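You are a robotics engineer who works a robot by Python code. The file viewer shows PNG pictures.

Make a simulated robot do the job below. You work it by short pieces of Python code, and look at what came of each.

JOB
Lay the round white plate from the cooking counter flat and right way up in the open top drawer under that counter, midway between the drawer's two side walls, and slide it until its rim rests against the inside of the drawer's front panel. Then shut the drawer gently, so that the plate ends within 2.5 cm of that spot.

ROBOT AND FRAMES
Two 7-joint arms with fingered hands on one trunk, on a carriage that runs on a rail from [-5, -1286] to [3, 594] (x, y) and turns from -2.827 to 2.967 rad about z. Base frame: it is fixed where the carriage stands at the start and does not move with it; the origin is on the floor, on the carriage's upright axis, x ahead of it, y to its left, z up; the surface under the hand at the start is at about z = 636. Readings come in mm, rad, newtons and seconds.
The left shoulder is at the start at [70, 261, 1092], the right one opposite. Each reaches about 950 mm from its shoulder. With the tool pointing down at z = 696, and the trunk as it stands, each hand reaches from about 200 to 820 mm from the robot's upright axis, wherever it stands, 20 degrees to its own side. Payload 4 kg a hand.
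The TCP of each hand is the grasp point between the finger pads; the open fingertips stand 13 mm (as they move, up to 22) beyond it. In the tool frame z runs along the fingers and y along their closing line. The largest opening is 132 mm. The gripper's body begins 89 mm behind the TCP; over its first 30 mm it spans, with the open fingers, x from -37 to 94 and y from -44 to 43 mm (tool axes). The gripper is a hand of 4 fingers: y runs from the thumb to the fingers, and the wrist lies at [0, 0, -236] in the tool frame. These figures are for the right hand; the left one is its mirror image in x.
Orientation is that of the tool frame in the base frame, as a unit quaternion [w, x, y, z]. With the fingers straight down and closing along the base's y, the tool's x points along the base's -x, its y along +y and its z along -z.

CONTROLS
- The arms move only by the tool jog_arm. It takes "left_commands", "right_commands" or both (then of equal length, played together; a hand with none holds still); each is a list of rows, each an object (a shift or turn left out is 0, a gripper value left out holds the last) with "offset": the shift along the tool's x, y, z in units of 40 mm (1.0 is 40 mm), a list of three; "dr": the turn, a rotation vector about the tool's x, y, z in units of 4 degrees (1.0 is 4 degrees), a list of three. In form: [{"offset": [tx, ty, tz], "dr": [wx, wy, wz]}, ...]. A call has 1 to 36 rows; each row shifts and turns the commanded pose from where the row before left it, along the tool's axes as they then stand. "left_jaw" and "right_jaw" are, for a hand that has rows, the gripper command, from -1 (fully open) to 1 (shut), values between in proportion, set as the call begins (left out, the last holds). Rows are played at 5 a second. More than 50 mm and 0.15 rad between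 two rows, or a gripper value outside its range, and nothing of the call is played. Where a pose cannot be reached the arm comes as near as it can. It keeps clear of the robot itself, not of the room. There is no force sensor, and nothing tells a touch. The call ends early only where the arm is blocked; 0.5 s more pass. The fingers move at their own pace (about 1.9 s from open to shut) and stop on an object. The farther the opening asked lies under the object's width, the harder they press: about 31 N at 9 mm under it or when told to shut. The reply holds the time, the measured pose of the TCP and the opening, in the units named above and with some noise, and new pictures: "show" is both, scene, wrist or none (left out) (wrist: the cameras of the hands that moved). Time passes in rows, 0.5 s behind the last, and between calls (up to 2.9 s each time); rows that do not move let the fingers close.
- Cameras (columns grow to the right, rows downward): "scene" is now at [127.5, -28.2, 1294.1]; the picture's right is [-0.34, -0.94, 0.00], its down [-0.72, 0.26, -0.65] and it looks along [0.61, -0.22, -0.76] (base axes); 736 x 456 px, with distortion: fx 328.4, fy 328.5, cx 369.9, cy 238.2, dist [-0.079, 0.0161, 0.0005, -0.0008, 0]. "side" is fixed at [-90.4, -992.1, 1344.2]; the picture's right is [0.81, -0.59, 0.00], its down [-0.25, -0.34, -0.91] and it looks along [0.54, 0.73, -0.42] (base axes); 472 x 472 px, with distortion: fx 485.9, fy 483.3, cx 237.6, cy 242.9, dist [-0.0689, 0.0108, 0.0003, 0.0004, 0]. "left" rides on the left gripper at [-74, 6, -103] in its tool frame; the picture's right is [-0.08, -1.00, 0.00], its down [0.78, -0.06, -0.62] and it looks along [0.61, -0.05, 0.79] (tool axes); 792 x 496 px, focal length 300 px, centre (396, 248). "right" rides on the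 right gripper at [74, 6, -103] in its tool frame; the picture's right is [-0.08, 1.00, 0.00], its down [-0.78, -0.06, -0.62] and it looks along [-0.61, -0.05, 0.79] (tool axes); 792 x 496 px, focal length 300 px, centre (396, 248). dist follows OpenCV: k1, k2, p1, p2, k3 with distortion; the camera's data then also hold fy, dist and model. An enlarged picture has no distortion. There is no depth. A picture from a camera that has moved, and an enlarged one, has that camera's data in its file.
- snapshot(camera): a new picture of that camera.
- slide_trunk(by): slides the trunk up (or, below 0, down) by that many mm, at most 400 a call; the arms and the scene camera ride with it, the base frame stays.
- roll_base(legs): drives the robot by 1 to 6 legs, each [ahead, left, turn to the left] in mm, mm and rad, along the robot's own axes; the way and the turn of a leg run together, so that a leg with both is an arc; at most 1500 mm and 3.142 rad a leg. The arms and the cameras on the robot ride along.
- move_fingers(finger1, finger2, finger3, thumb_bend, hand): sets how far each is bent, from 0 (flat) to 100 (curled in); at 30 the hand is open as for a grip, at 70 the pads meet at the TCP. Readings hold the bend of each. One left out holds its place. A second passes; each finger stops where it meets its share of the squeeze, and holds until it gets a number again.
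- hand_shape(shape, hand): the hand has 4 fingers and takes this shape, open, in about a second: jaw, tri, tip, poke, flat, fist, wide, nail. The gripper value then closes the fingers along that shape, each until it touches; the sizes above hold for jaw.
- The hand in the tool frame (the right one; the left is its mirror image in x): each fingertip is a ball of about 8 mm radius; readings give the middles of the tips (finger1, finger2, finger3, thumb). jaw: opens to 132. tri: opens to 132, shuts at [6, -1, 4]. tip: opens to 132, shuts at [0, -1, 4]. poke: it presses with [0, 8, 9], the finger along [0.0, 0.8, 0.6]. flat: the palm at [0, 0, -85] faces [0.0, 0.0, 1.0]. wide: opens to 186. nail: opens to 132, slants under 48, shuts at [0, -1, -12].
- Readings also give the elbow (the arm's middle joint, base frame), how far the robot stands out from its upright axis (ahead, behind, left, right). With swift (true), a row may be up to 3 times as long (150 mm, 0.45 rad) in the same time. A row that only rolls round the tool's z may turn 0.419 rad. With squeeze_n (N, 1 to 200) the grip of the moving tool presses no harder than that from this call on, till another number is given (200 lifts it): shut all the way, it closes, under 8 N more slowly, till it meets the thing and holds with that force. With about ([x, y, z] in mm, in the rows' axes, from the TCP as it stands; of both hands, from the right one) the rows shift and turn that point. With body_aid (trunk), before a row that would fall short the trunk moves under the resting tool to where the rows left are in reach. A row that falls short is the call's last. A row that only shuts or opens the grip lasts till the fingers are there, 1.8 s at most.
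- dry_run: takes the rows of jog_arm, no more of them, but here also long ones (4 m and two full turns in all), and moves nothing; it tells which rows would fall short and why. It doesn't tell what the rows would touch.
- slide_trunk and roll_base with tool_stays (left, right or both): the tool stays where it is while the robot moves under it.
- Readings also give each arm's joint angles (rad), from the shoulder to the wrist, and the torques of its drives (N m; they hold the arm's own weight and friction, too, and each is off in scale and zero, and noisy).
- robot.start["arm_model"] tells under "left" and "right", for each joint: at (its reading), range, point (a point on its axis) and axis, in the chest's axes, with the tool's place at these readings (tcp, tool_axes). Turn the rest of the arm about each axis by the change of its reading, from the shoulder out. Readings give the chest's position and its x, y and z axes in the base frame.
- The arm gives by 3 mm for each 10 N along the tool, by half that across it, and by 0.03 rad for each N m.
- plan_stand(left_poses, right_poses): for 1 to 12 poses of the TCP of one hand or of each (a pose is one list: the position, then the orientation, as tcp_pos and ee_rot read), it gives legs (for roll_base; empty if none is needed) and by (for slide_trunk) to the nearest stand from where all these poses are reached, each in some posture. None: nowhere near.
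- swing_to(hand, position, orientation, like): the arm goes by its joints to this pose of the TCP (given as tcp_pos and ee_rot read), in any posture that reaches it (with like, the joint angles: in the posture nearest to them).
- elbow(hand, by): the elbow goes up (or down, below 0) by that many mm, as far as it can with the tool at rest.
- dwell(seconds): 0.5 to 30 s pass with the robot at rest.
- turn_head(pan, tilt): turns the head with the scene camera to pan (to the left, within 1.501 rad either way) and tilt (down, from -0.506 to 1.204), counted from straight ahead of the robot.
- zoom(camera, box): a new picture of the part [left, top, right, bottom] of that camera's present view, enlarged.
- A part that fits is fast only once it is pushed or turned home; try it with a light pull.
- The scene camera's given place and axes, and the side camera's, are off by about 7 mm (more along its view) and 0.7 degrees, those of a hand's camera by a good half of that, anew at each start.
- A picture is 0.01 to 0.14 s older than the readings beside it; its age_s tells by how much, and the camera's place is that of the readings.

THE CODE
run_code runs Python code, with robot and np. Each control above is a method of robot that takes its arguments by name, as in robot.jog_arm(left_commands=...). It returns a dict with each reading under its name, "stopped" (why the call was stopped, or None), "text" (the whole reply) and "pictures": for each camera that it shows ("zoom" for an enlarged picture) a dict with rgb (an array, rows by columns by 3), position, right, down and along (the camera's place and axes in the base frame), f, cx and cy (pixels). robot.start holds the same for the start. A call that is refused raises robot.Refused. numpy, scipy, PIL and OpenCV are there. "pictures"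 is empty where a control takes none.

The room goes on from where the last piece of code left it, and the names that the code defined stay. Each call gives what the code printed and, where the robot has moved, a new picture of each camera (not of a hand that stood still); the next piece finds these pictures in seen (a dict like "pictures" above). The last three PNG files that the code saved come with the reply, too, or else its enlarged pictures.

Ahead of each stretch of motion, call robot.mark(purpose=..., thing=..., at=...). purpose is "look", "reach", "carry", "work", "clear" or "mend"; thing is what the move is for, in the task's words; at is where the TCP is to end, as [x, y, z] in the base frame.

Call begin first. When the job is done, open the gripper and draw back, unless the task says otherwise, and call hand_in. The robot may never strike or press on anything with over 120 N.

Request:
begin()

```text
The code runs in /workdir/runs/start0.
t: 0.0
left_tcp_pos: [540.6, -86.5, 1223.7]
left_ee_rot: [0.0, 0.001, 1.0, 0.001]
left_grip_width: 131.7
left_shape: jaw
left_bend: [30.0, 30.0, 30.0, 30.0]
left_fingertips: [[-22.9, 73.5, 5.0], [-0.5, 73.3, 4.9], [23.5, 74.2, 5.1], [-0.5, -75.3, 4.8]]
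left_joint angles: [2.224, -0.241, -1.724, 0.433, -1.002, 2.011, -0.817]
left_joint torques: [19.91, 4.45, 2.86, -3.88, 0.68, 0.12, 0.26]
left_elbow: [351.9, 141.3, 1304.5]
right_tcp_pos: [346.9, -498.3, 1107.1]
right_ee_rot: [0.001, 0.0, 1.0, 0.0]
right_grip_width: 131.9
right_shape: jaw
right_bend: [30.0, 30.0, 30.0, 30.0]
right_fingertips: [[22.5, 73.9, 5.3], [0.0, 74.7, 4.8], [-23.1, 74.5, 5.2], [-0.1, -75.4, 3.8]]
right_joint angles: [0.316, 2.4, -0.342, 1.833, -0.794, 1.464, 1.506]
right_joint torques: [3.68, 13.63, 7.28, -5.3, 0.9, -0.02, 0.15]
right_elbow: [15.5, -522.2, 1355.3]
trunk travel left (down, up): [-569.0, 371.0]
robot x, y, heading: [-3.5, -1.7, 0.003]
stands out: [641.0, 219.0, 805.0, 1496.0]
chest position: [0.5, 0.3, 1090.8]
chest axes: [[1.0, 0.0, 0.0], [0.0, 1.0, 0.0], [0.0, 0.0, 1.0]]
head pan, tilt: [-0.349, 0.869]
at 0 s; pictures: scene, right, left, side
```

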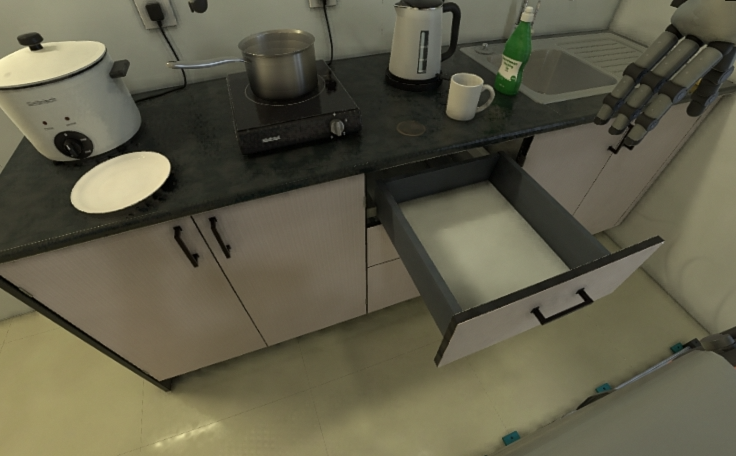

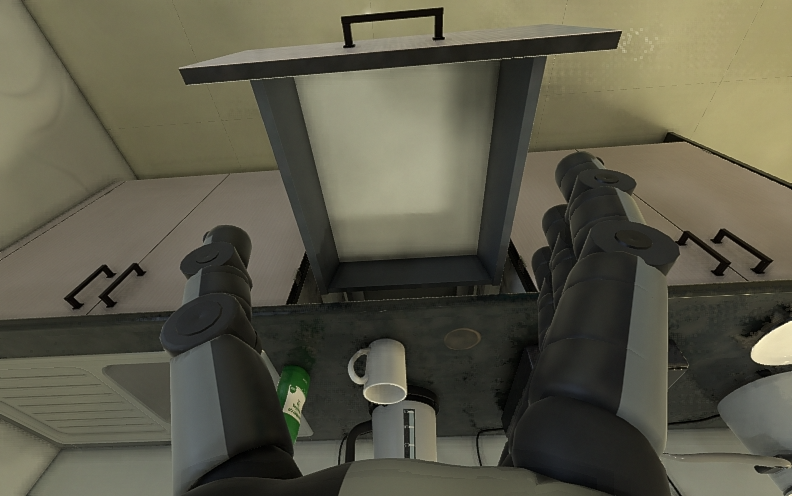

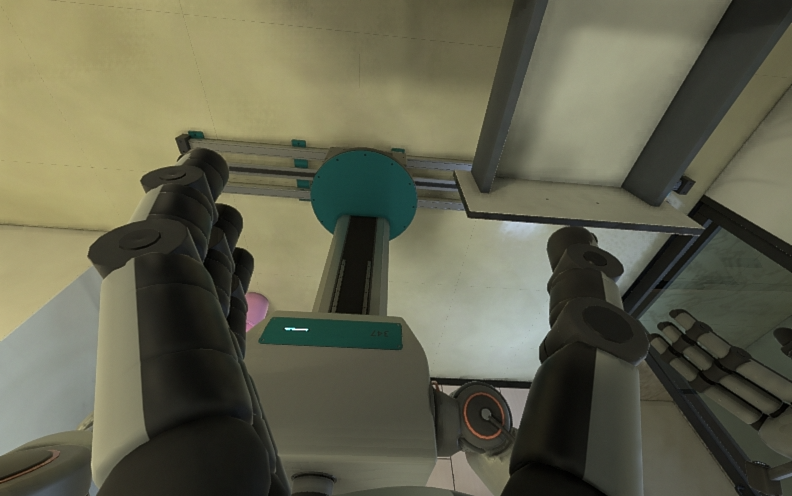

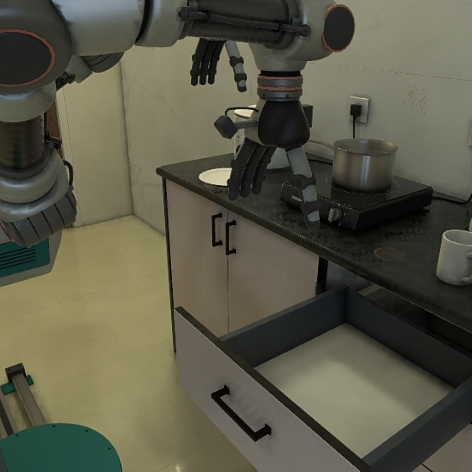

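```python
import json
s=robot.start
for k,v in s.items():
    if k not in('pictures','text'): print(k, v)
for k,p in s['pictures'].items():
    print(k,{a:(b if a!='rgb' else b.shape) for a,b in p.items()})
z=robot.zoom(camera='scene',box=[40,120,220,240])
print({a:(b if a!='rgb' else b.shape) for a,b in z['pictures']['zoom'].items()})
z2=robot.zoom(camera='side',box=[170,130,290,250])
```

```text
stopped None
t 0.0
left_tcp_pos [540.6, -86.5, 1223.7]
left_ee_rot [0.0, 0.001, 1.0, 0.001]
left_grip_width 131.7
left_shape jaw
left_bend [30.0, 30.0, 30.0, 30.0]
left_fingertips [[-22.9, 73.5, 5.0], [-0.5, 73.3, 4.9], [23.5, 74.2, 5.1], [-0.5, -75.3, 4.8]]
left_joint angles [2.224, -0.241, -1.724, 0.433, -1.002, 2.011, -0.817]
left_joint torques [19.91, 4.45, 2.86, -3.88, 0.68, 0.12, 0.26]
left_elbow [351.9, 141.3, 1304.5]
right_tcp_pos [346.9, -498.3, 1107.1]
right_ee_rot [0.001, 0.0, 1.0, 0.0]
right_grip_width 131.9
right_shape jaw
right_bend [30.0, 30.0, 30.0, 30.0]
right_fingertips [[22.5, 73.9, 5.3], [0.0, 74.7, 4.8], [-23.1, 74.5, 5.2], [-0.1, -75.4, 3.8]]
right_joint angles [0.316, 2.4, -0.342, 1.833, -0.794, 1.464, 1.506]
right_joint torques [3.68, 13.63, 7.28, -5.3, 0.9, -0.02, 0.15]
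right_elbow [15.5, -522.2, 1355.3]
trunk travel left (down, up) [-569.0, 371.0]
robot x, y, heading [-3.5, -1.7, 0.003]
stands out [641.0, 219.0, 805.0, 1496.0]
chest position [0.5, 0.3, 1090.8]
chest axes [[1.0, 0.0, 0.0], [0.0, 1.0, 0.0], [0.0, 0.0, 1.0]]
head pan, tilt [-0.349, 0.869]
arm_model {'left': {'at': [2.22442, -0.2412, -1.72404, 0.43214, -1.00164, 2.00992, -0.81699], 'range': [[-1.15192, 2.96706], [-0.40143, 2.56563], [-2.56563, 2.56563], [0.03491, 2.51327], [-2.86234, 2.86234], [-2.00713, 2.00713], [-3.00197, 3.00197]], 'point': [[70.0, 187.9, 0.0], [70.0, 261.0, 0.0], [156.2, 234.3, 66.0], [354.3, 141.9, 211.7], [436.9, 100.7, 271.9], [541.0, -85.6, 367.5], [541.0, -85.6, 312.5]], 'axis': [[0.0, -1.0, 0.0], [-0.608, 0.0, 0.7939], [-0.771, 0.2388, -0.5904], [0.6298, 0.1482, -0.7625], [-0.6604, 0.6188, -0.4253], [0.6838, 0.7297, -0.0001], [0.0, 0.0002, 1.0]], 'slides': [False, False, False, False, False, False, False], 'tcp': [541.0, -85.6, 131.1], 'tool_axes': [[-1.0, -0.0008, 0.0], [-0.0008, 1.0, -0.0002], [0.0, -0.0002, -1.0]]}, 'right': {'at': [0.3166, 2.39948, -0.34139, 1.8326, -0.79465, 1.46468, 1.50674], 'range': [[-1.15192, 2.96706], [-0.40143, 2.56563], [-2.56563, 2.56563], [0.03491, 2.51327], [-2.86234, 2.86234], [-2.00713, 2.00713], [-3.00197, 3.00197]], 'point': [[70.0, -188.0, 0.0], [70.0, -261.1, 0.0], [44.4, -336.6, 78.3], [14.8, -520.6, 263.4], [120.6, -549.8, 274.1], [347.7, -499.4, 250.3], [347.7, -499.4, 195.3]], 'axis': [[0.0, -1.0, 0.0], [-0.9503, 0.0, -0.3113], [-0.2294, -0.6759, 0.7004], [0.12, 0.6945, 0.7094], [0.9924, -0.0635, -0.1057], [0.0638, 0.998, -0.0002], [0.0002, -0.0002, -1.0]], 'slides': [False, False, False, False, False, False, False], 'tcp': [347.7, -499.5, 14.0], 'tool_axes': [[-1.0, -0.0002, -0.0002], [-0.0002, 1.0, -0.0002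], [0.0002, -0.0002, -1.0]]}}
scene {'position': array([ 127.5,  -28.2, 1294.1]), 'right': array([-0.342 , -0.9397,  0.    ]), 'down': array([-0.718 ,  0.2613, -0.6451]), 'along': array([ 0.6061, -0.2207, -0.7641]), 'f': 328.4, 'cx': 369.9, 'cy': 238.2, 'fy': 328.5, 'dist': array([-0.079 ,  0.0161,  0.0005, -0.0008,  0.    ]), 'model': 'radial', 'age_s': 0.041, 'rgb': (456, 736, 3)}
right {'position': array([ 273.5, -494.5, 1208.9]), 'right': array([7.550e-02, 9.971e-01, 3.000e-04]), 'down': array([ 0.7838, -0.0595,  0.6181]), 'along': array([ 0.6164, -0.0465, -0.7861]), 'f': 299.5, 'cx': 396.0, 'cy': 248.0, 'age_s': 0.018, 'rgb': (496, 792, 3)}
left {'position': array([ 614.4,  -78.3, 1325.6]), 'right': array([ 7.790e-02, -9.969e-01, -5.000e-04]), 'down': array([-0.7851, -0.0616,  0.6162]), 'along': array([-0.6144, -0.0476, -0.7876]), 'f': 299.5, 'cx': 396.0, 'cy': 248.0, 'age_s': 0.03, 'rgb': (496, 792, 3)}
side {'position': array([ -90.4, -992.1, 1344.2]), 'right': array([ 0.8069, -0.5907,  0.    ]), 'down': array([-0.2499, -0.3414, -0.9061]), 'along': array([ 0.5352,  0.7311, -0.4231]), 'f': 485.9, 'cx': 237.6, 'cy': 242.9, 'fy': 483.3, 'dist': array([-0.0689,  0.0108,  0.0003,  0.0004,  0.    ]), 'model': 'radial', 'age_s': 0.018, 'rgb': (472, 472, 3)}
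{'position': array([ 127.5,  -28.2, 1294.1]), 'right': array([-0.342 , -0.9397,  0.    ]), 'down': array([-0.718 ,  0.2613, -0.6451]), 'along': array([ 0.6061, -0.2207, -0.7641]), 'f': 1149.8, 'cx': 1258.3, 'cy': 448.1, 'age_s': 0.041, 'rgb': (454, 736, 3)}
at 0 s; pictures: 002_zoom.png, 003_zoom.png
```

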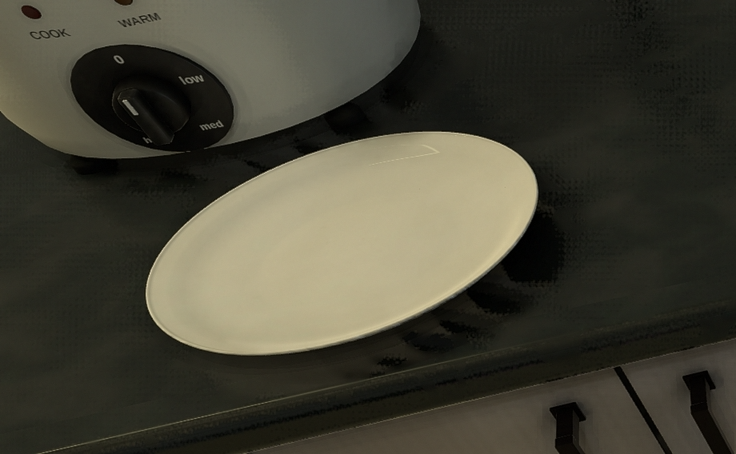

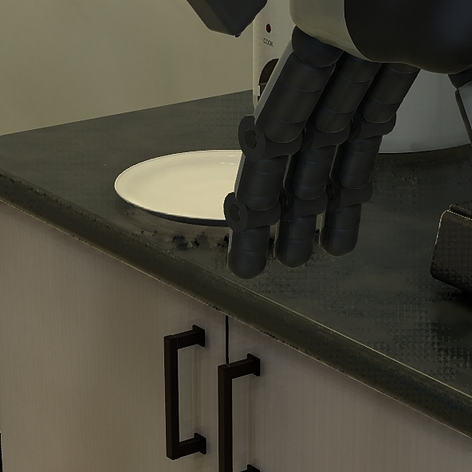

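```python
import cv2
from PIL import Image, ImageDraw
from scipy.spatial.transform import Rotation as Rot
from scipy.optimize import least_squares
np.set_printoptions(precision=3,suppress=True,linewidth=150)
def Kof(p):
    return np.array([[p['f'],0,p['cx']],[0,p.get('fy',p['f']),p['cy']],[0,0,1.]])
def Rof(p):
    R=np.array([p['right'],p['down'],p['along']],float)
    u,_,vt=np.linalg.svd(R); return u@vt
def ray(p,uv):
    uv=np.array(uv,float).reshape(-1,1,2)
    d=np.array(p.get('dist',np.zeros(5)),float)
    n=cv2.undistortPointsIter(uv,Kof(p),d,None,None,(cv2.TERM_CRITERIA_COUNT|cv2.TERM_CRITERIA_EPS,50,1e-9)).reshape(-1,2)
    v=np.c_[n,np.ones(len(n))]@Rof(p)
    v/=np.linalg.norm(v,axis=1)[:,None]
    return v if len(v)>1 else v[0]
def proj(p,X):
    X=np.array(X,float).reshape(-1,3)
    c=(X-np.array(p['position']))@Rof(p).T
    d=np.array(p.get('dist',np.zeros(5)),float)
    uv,_=cv2.projectPoints(c.reshape(-1,1,3),np.zeros(3),np.zeros(3),Kof(p),d)
    uv=uv.reshape(-1,2)
    return uv if len(uv)>1 else uv[0]
def onplane(p,uv,val,ax=2):
    v=ray(p,uv); o=np.array(p['position'],float)
    t=(val-o[ax])/v[...,ax]
    return o+v*np.array(t)[...,None]
def tri(obs):
    A=np.zeros((3,3));b=np.zeros(3)
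    for p,uv in obs:
        v=ray(p,uv);M=np.eye(3)-np.outer(v,v);A+=M;b+=M@np.array(p['position'])
    X=np.linalg.solve(A,b)
    res=[np.linalg.norm(np.cross(X-np.array(p['position']),ray(p,uv))) for p,uv in obs]
    return X,np.round(res,1)
def save(p,name,scale=1,gain=1.0):
    a=p['rgb'] if isinstance(p,dict) else p
    a=(255*(np.clip(a/255.,0,1))**(1/gain)).astype(np.uint8)
    im=Image.fromarray(a)
    if scale!=1: im=im.resize((int(im.width*scale),int(im.height*scale)),Image.LANCZOS)
    im.save(name)
P0=robot.start['pictures']
Zpl_scene=z['pictures']['zoom']; Zpl_side=z2['pictures']['zoom']
Zd_scene=robot.zoom(camera='scene',box=[350,120,690,380])['pictures']['zoom']
Zd_side=robot.zoom(camera='side',box=[160,240,472,472])['pictures']['zoom']
Zd_right=robot.zoom(camera='right',box=[160,0,640,320])['pictures']['zoom']
save(Zd_scene,'a.png',1.5,1.5);save(Zd_side,'b.png',2,1.5);save(Zd_right,'c.png',1.5,1.5)
print(Zd_scene['rgb'].shape,Zd_side['rgb'].shape,Zd_right['rgb'].shape)
```

```text
(454, 736, 3) (472, 472, 3) (496, 792, 3)
at 0 s; pictures: a.png, b.png, c.png
```

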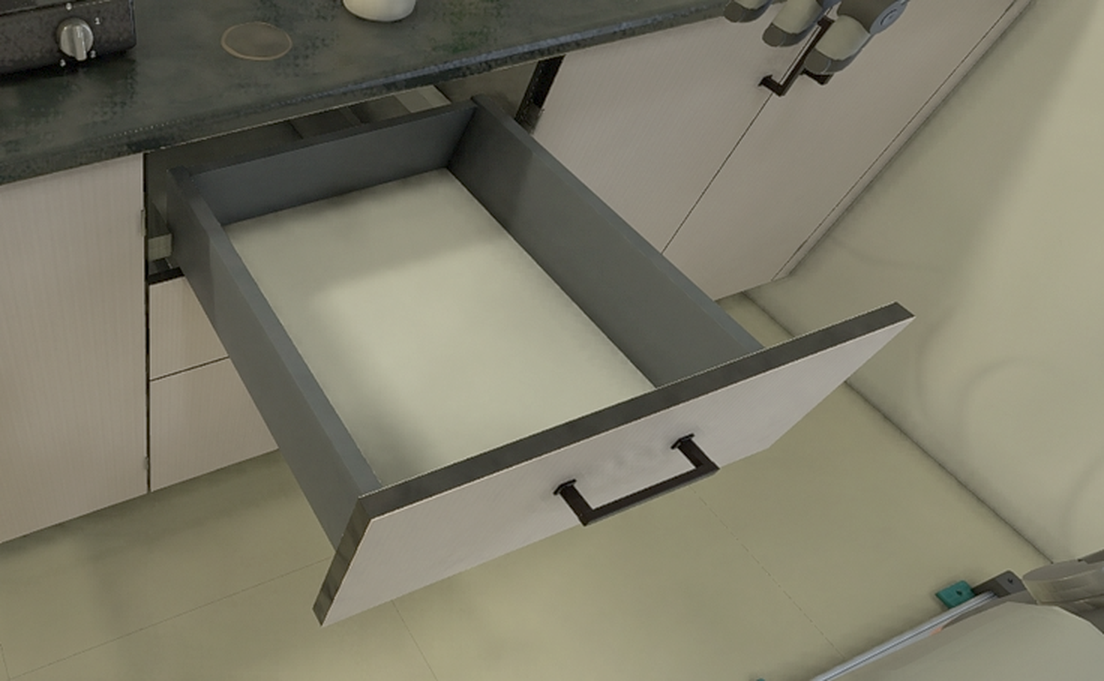

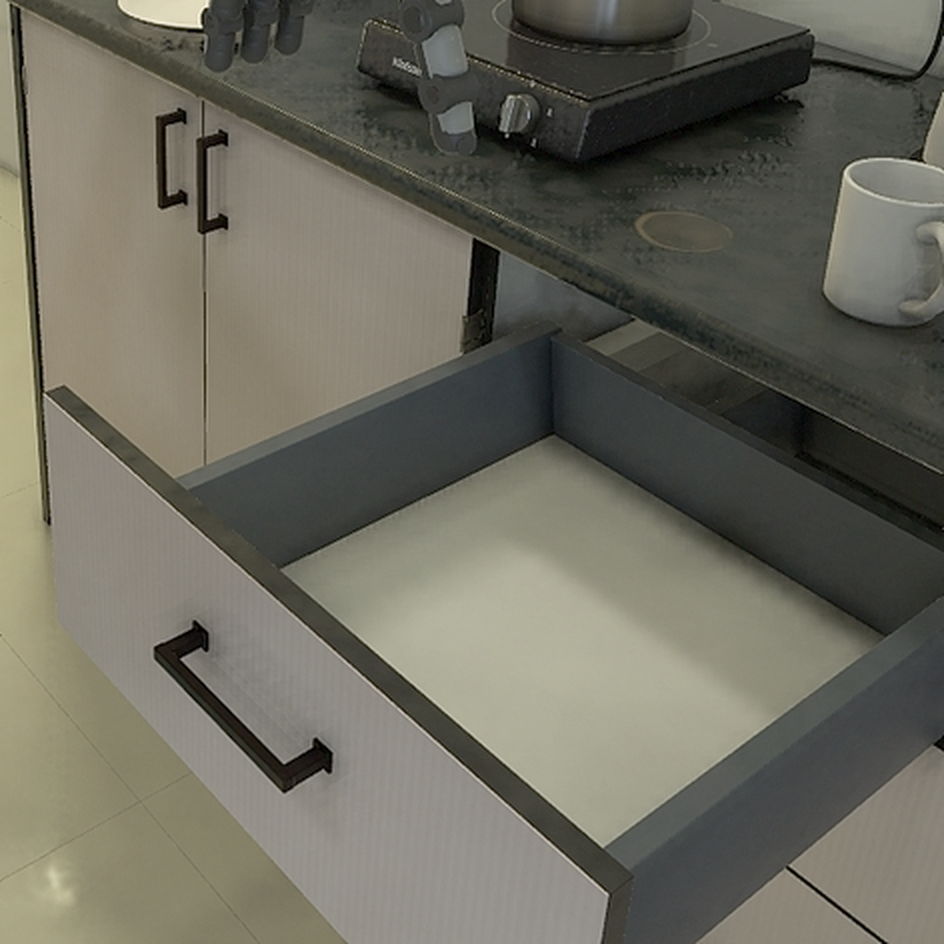

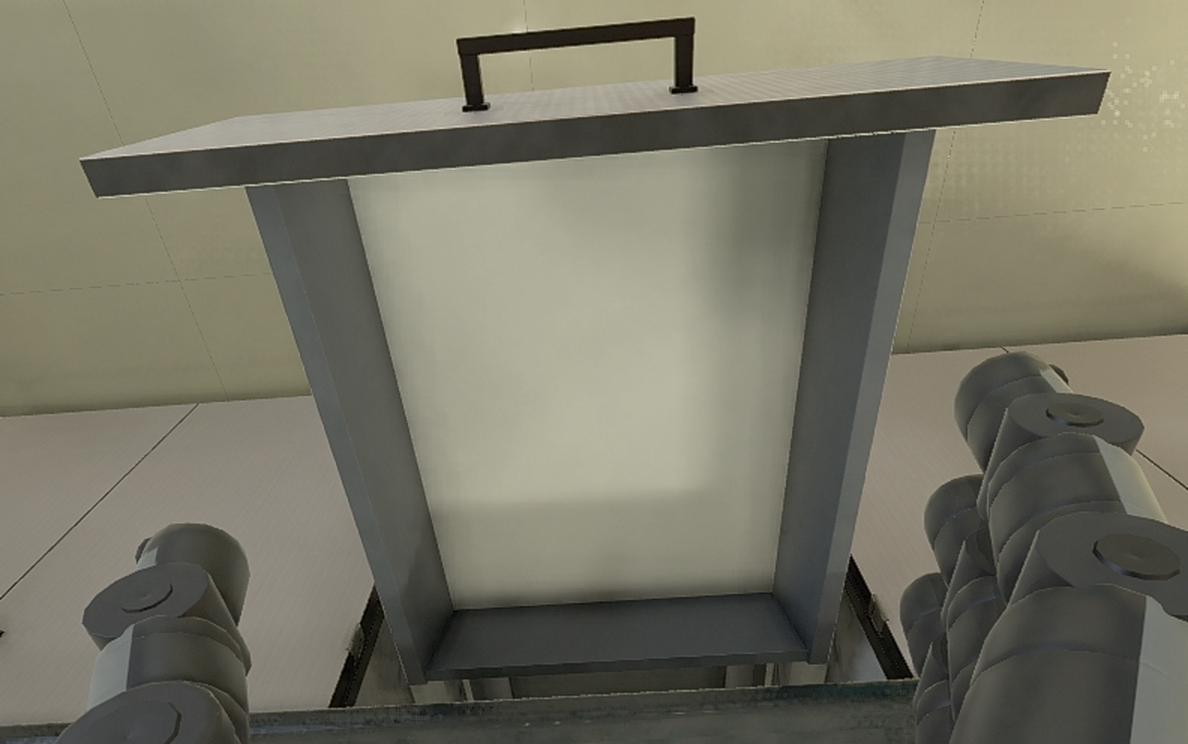

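```python
def S(u,v): return (Zd_scene,((u+.5)/1.5-.5,(v+.5)/1.5-.5))
def D(u,v): return (Zd_side,((u+.5)/2-.5,(v+.5)/2-.5))
def Rr(u,v): return (Zd_right,((u+.5)/1.5-.5,(v+.5)/1.5-.5))
pts={
'front top outer left':[S(371,519),D(47,392),Rr(1110,72)],
'front top inner left':[S(359,498),D(64,386),Rr(1098,113)],
'front top outer right':[S(915,317),D(611,896),Rr(80,159)],
'front top inner right':[S(897,302),D(633,877),Rr(97,197)],
'front bottom outer left':[S(323,626),D(59,622),Rr(940,56)],
'floor back left':[D(553,433),Rr(773,593)],
'floor back right':[S(446,168),Rr(454,610)],
'back top inner left':[S(191,177),D(553,336),Rr(808,651)],
'back top inner right':[S(476,107),Rr(425,672)],
'handle left top outer':[S(584,517),D(155,649),Rr(695,17)],
'handle right top outer':[S(719,467),D(283,772),Rr(457,39)],
}
for k,o in pts.items(): print(k,*tri(o))
print('stain',*tri([S(256,41),D(684,231),(P0['right'],(462,339))]))
```

```text
front top outer left [ 302.82  -243.355  802.228] [3.9 4.7 6.6]
front top inner left [ 318.275 -242.961  802.068] [3.1 5.4 7.3]
front top outer right [ 301.835 -741.553  807.053] [3.9 4.4 7.3]
front top inner right [ 317.941 -741.079  807.596] [3.5 5.1 7.7]
front bottom outer left [ 300.996 -243.013  600.177] [4.2 4.7 7.3]
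floor back left [ 738.447 -332.563  650.466] [7.5 7.5]
floor back right [ 786.697 -685.723  597.215] [2.9 2.9]
back top inner left [ 761.368 -303.491  716.008] [ 5.9  6.9 11. ]
back top inner right [ 791.981 -704.133  688.578] [3.6 3.6]
handle left top outer [ 269.653 -429.453  729.982] [1.9 5.6 6.5]
handle right top outer [ 268.451 -555.554  737.224] [4.3 5.6 8.4]
stain [ 801.187 -389.825  841.261] [ 5.1  7.  11. ]
at 0 s; pictures: none, as the robot has not moved
```

```python
Zpl_right=robot.zoom(camera='right',box=[692,280,792,400])['pictures']['zoom']
Zs2=robot.zoom(camera='side',box=[185,150,265,210])['pictures']['zoom']
Zc2=robot.zoom(camera='scene',box=[58,140,182,225])['pictures']['zoom']
save(Zpl_right,'a.png',1.5,1.5);save(Zs2,'b.png',2,1.5);save(Zc2,'c.png',1.5,1.3)
```

```text
at 0 s; pictures: a.png, b.png, c.png
```

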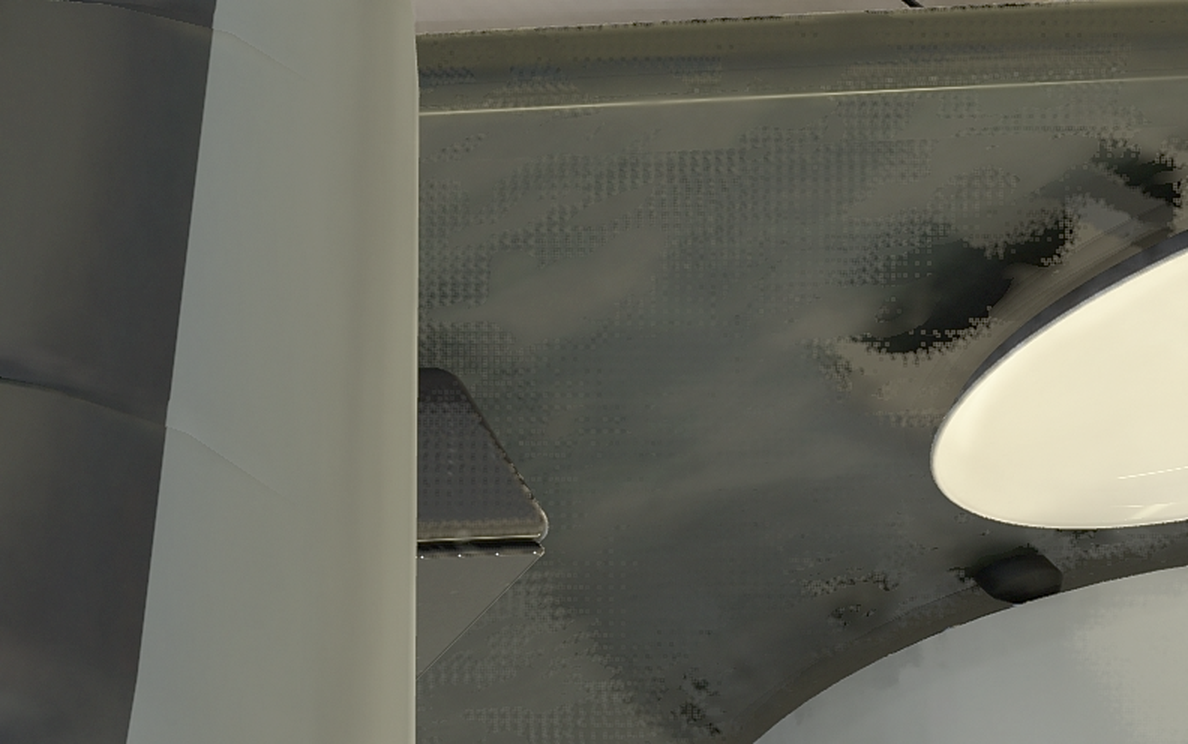

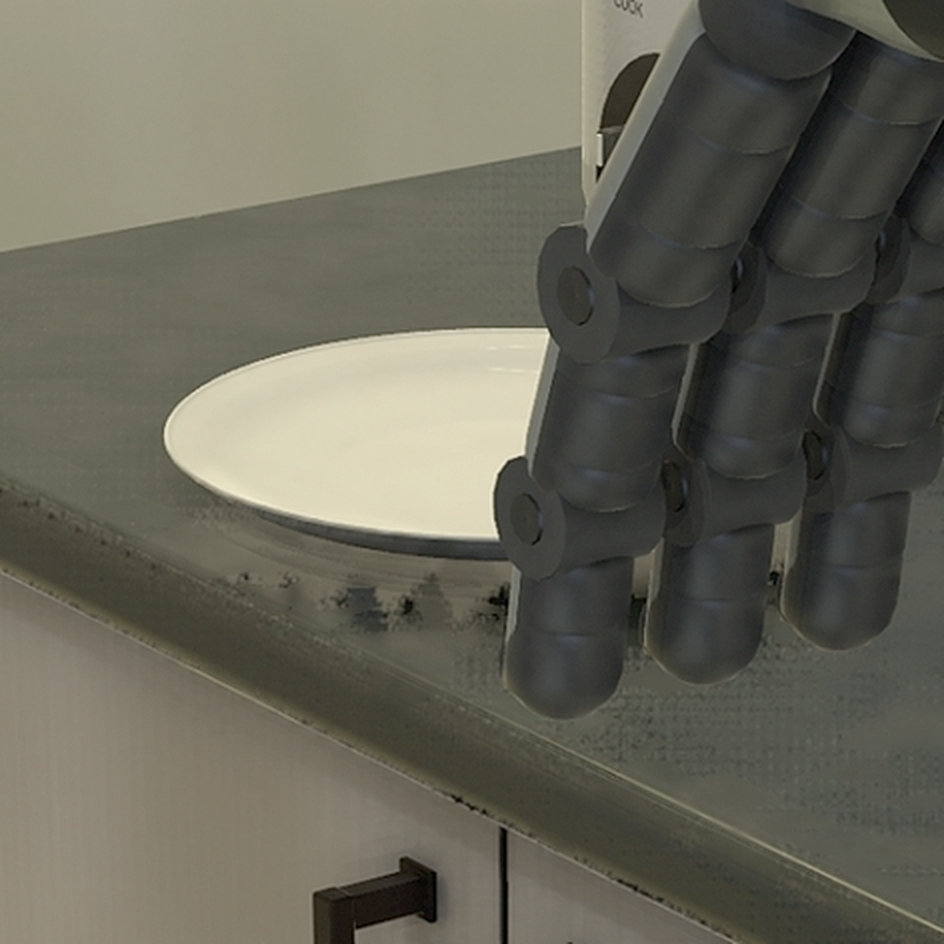

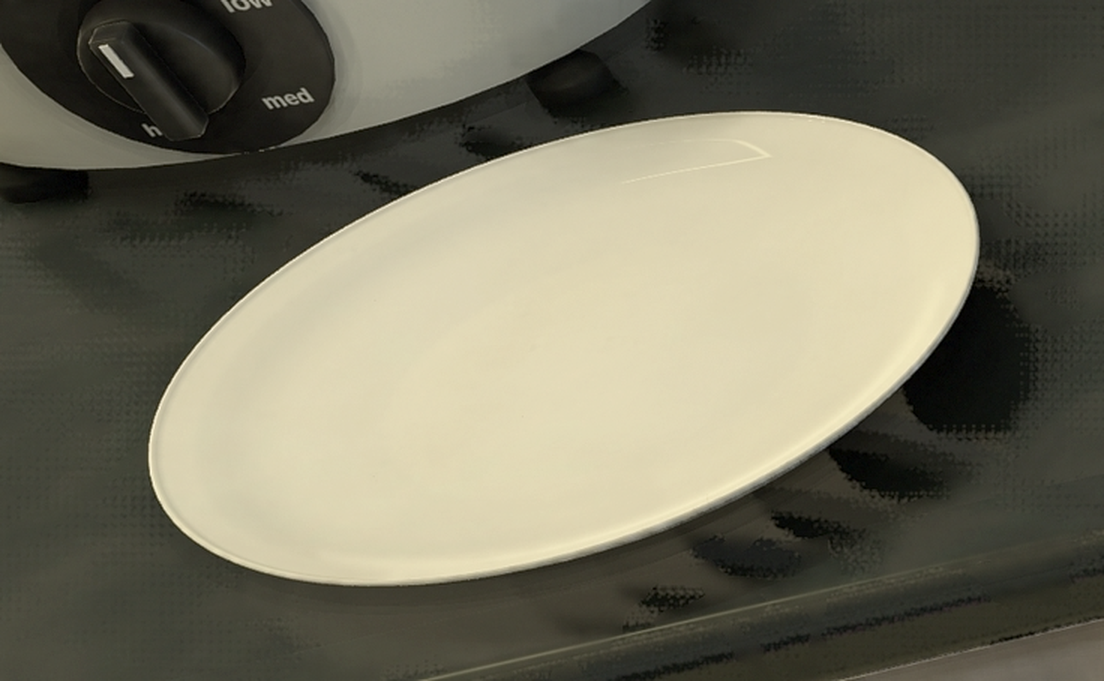

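```python
def rimpts(p,seed,thr=140,keep=None,step=4):
    g=cv2.cvtColor(p['rgb'],cv2.COLOR_RGB2GRAY)
    g=cv2.GaussianBlur(g,(0,0),0.8)
    m=(g>thr).astype(np.uint8)
    n,l=cv2.connectedComponents(m)
    m=(l==l[seed[1],seed[0]]).astype(np.uint8)
    c=max(cv2.findContours(m,cv2.RETR_EXTERNAL,cv2.CHAIN_APPROX_NONE)[0],key=len)[:,0,:].astype(float)
    h,w=g.shape
    c=c[(c[:,0]>2)&(c[:,0]<w-3)&(c[:,1]>2)&(c[:,1]<h-3)]
    if keep: c=c[keep(c)]
    return c[::step]
c1=rimpts(Zc2,(380,230),110)
c2=rimpts(Zs2,(190,220),130,lambda c:c[:,0]<240)
c3=rimpts(Zpl_right,(740,300),150)
for zz in (850,860,870,880):
    for p,c in((Zc2,c1),(Zs2,c2),(Zpl_right,c3)):
        X=onplane(p,c,zz)
        r=least_squares(lambda a:np.hypot(X[:,0]-a[0],X[:,1]-a[1])-a[2],[800,280,85])
        print(zz,r.x,np.std(r.fun).round(2),end=' | ')
    print()
Zf_scene=robot.zoom(camera='scene',box=[580,75,690,160])['pictures']['zoom']
Zf_side=robot.zoom(camera='side',box=[215,130,335,235])['pictures']['zoom']
Zf_side2=robot.zoom(camera='side',box=[180,30,260,100])['pictures']['zoom']
def tipsW(r,h):
    R=Rot.from_quat(np.roll(r[h+'_ee_rot'],-1)).as_matrix()
    return np.array(r[h+'_tcp_pos'])+np.array(r[h+'_fingertips'])@R.T
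def overlay(p,X,name,scale=1.5,gain=1.5,rad=None):
    a=(255*(p['rgb']/255.)**(1/gain)).astype(np.uint8)
    im=Image.fromarray(a).resize((int(a.shape[1]*scale),int(a.shape[0]*scale)),Image.LANCZOS)
    d=ImageDraw.Draw(im)
    X=np.array(X,float).reshape(-1,3)
    for x in X:
        dep=(x-p['position'])@p['along']
        if dep<=5: continue
        u=(proj(p,x)+.5)*scale-.5
        r=2 if rad is None else rad*p['f']/dep*scale
        d.ellipse([u[0]-r,u[1]-r,u[0]+r,u[1]+r],outline=(255,0,0))
    im.save(name)
TR=tipsW(s,'right');TL=tipsW(s,'left')
overlay(Zf_scene,TR,'a.png',rad=8);overlay(Zf_side,TR,'b.png',2,rad=8);overlay(Zf_side2,TL,'c.png',2,rad=8)
```

```text
850 [825.766 298.223 103.385] 0.56 | 850 [831.256 319.12  101.693] 0.49 | 850 [843.543 297.717 101.431] 0.31 | 
860 [810.043 290.872 101.057] 0.55 | 860 [812.607 292.587  99.636] 0.48 | 860 [827.66  275.644  98.605] 0.31 | 
870 [794.32  283.522  98.729] 0.54 | 870 [793.957 266.055  97.578] 0.47 | 870 [811.777 253.571  95.779] 0.3 | 
880 [778.597 276.172  96.401] 0.53 | 880 [775.308 239.523  95.52 ] 0.46 | 880 [795.894 231.497  92.953] 0.29 |
at 0 s; pictures: a.png, b.png, c.png
```

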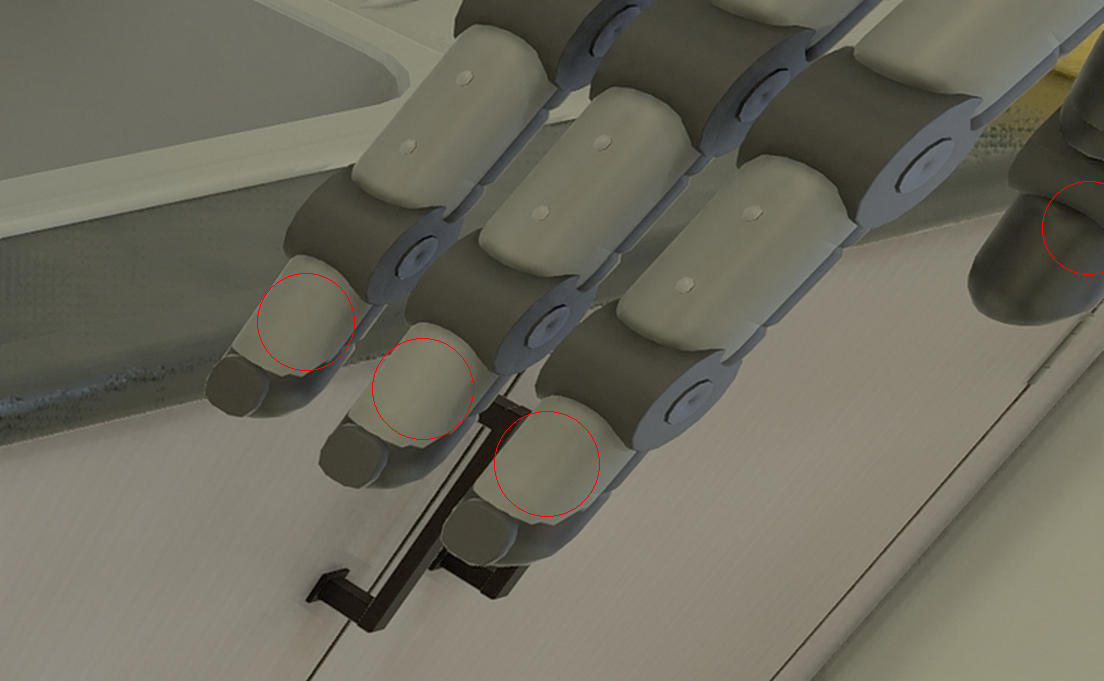

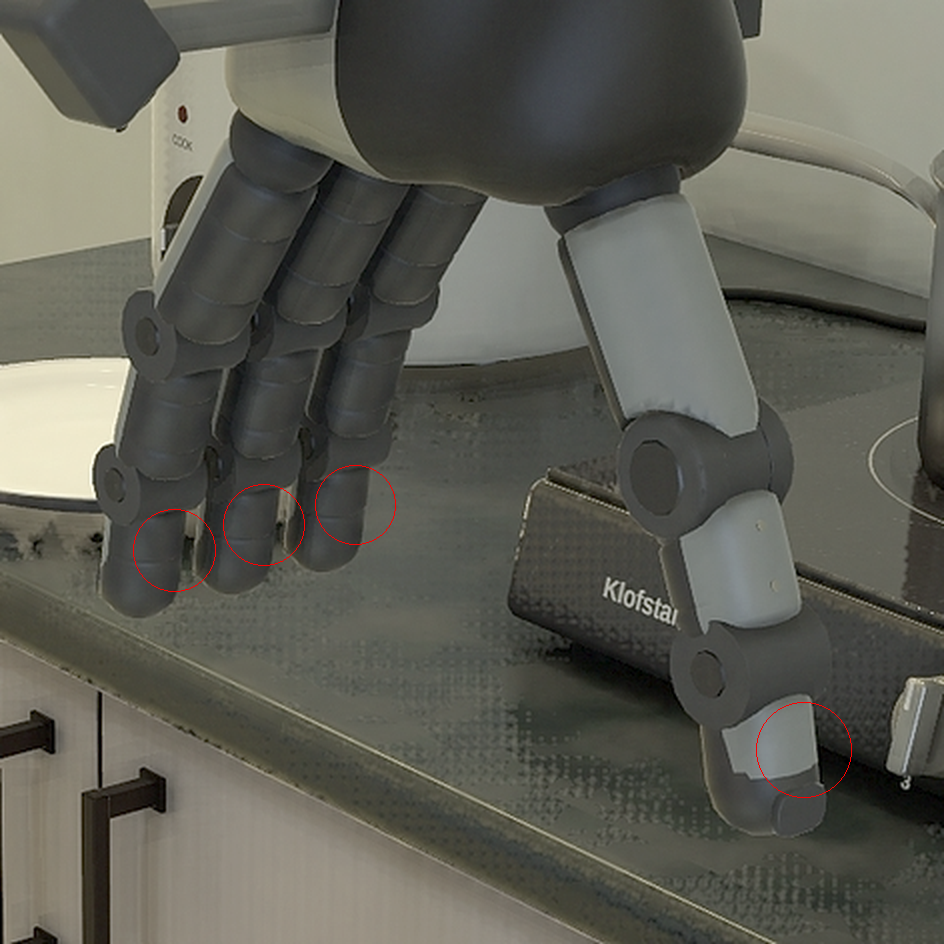

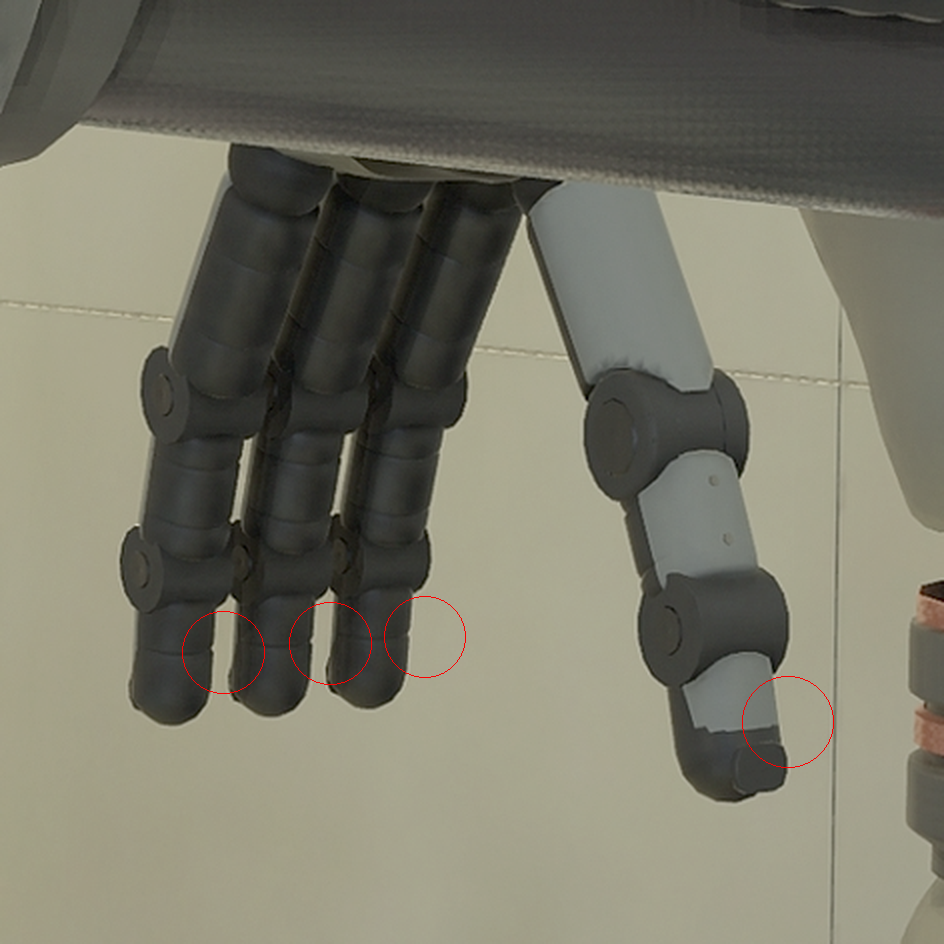

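```python
Zr_f=robot.zoom(camera='right',box=[500,135,660,295])['pictures']['zoom']
Zr_t=robot.zoom(camera='right',box=[160,200,300,300])['pictures']['zoom']
Zl_all=robot.zoom(camera='left',box=[130,130,660,310])['pictures']['zoom']
overlay(Zr_f,TR,'a.png',1.5,1.8,rad=8);overlay(Zr_t,TR,'b.png',1.5,1.8,rad=8);overlay(Zl_all,TL,'c.png',2,1.8,rad=8)
```

```text
at 0 s; pictures: a.png, b.png, c.png
```

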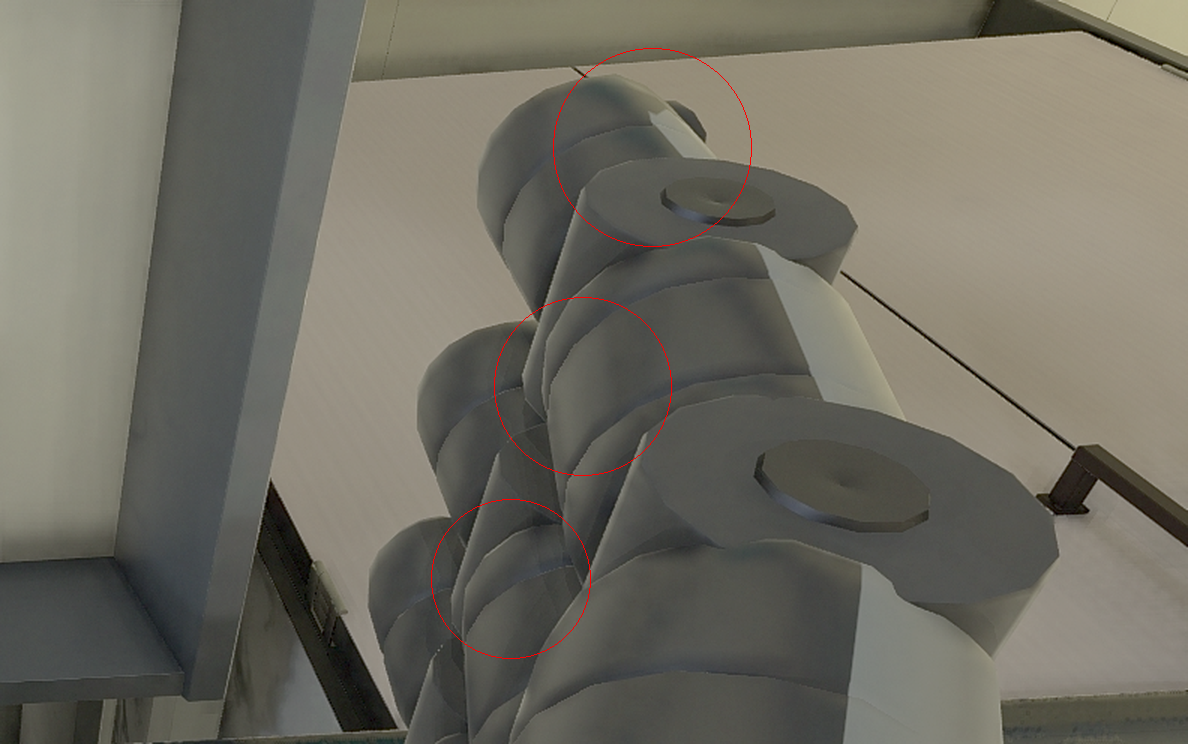

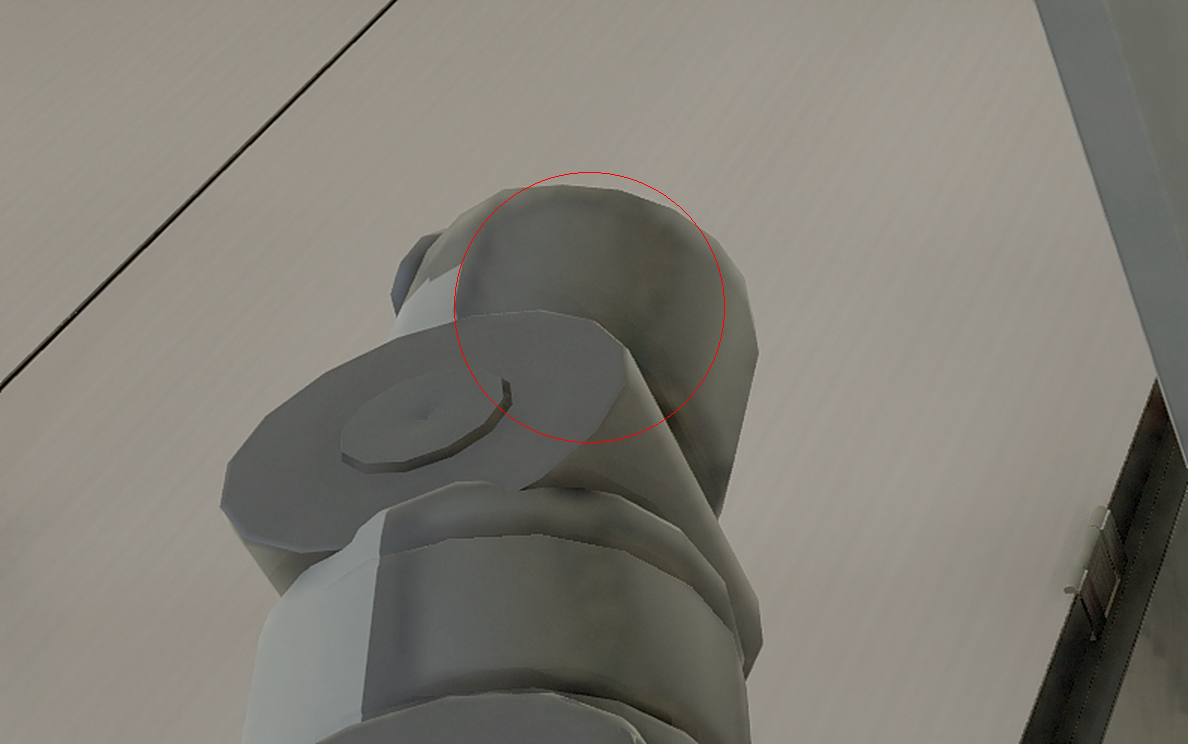

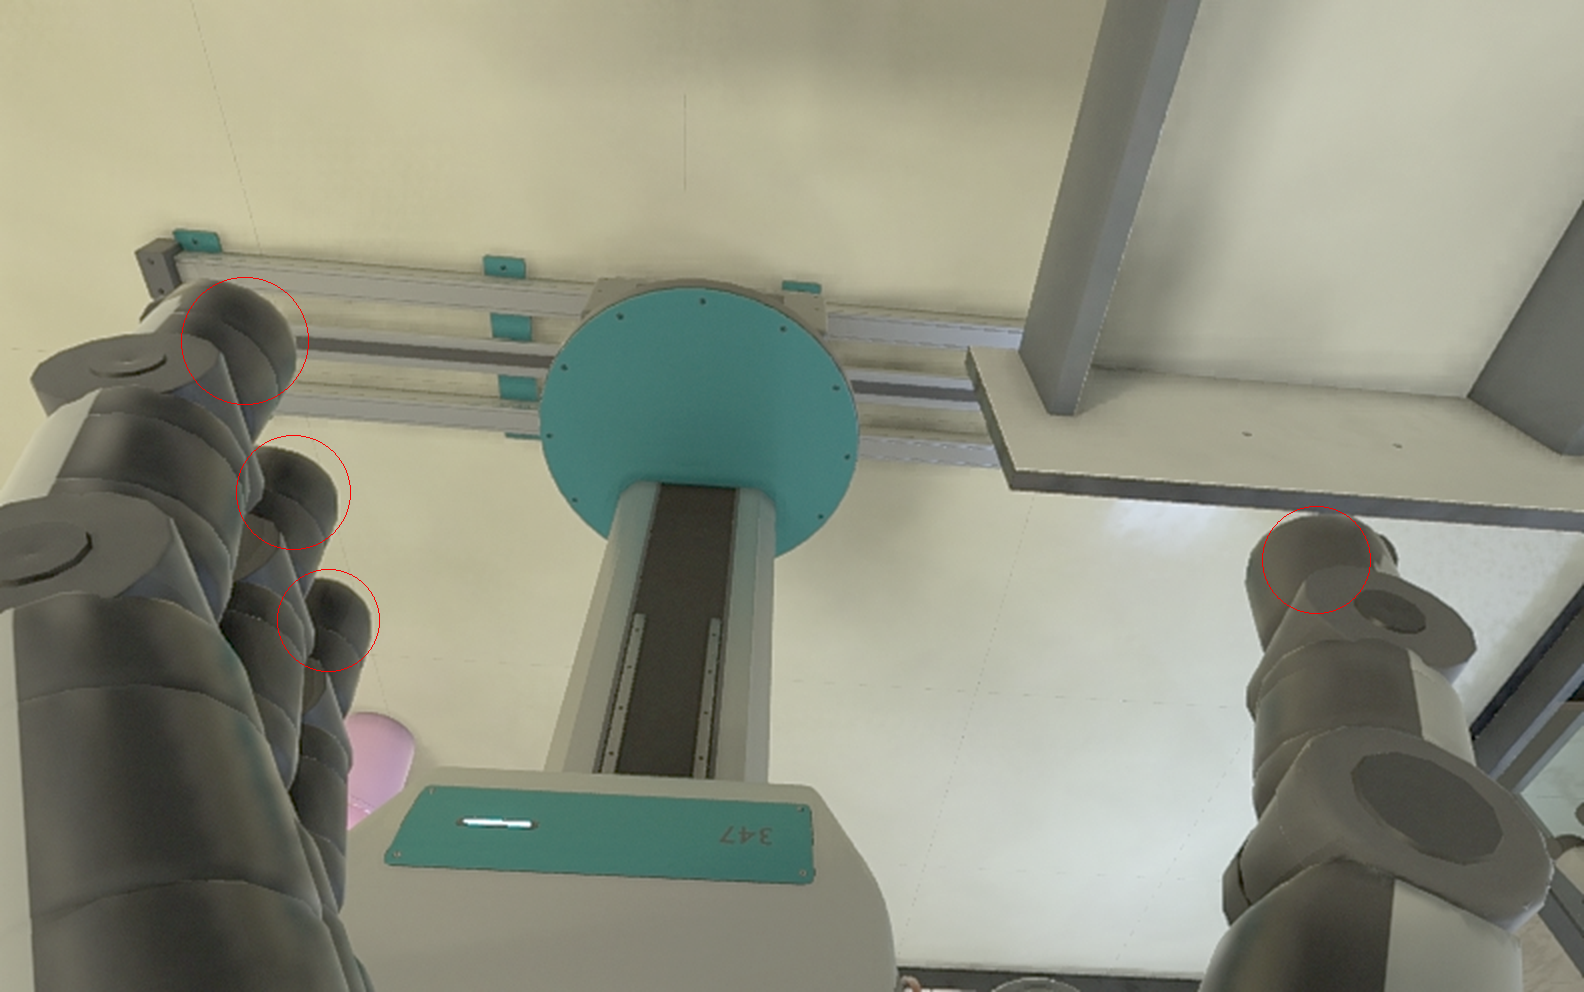

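```python
Zd_left=robot.zoom(camera='left',box=[440,90,720,260])['pictures']['zoom']
Zc_scene=robot.zoom(camera='scene',box=[0,100,260,300])['pictures']['zoom']
Zc_side=robot.zoom(camera='side',box=[145,140,285,280])['pictures']['zoom']
save(Zd_left,'a.png',1.5,1.4);save(Zc_scene,'b.png',2,1.6);save(Zc_side,'c.png',2,1.6)
```

```text
at 0 s; pictures: a.png, b.png, c.png
```

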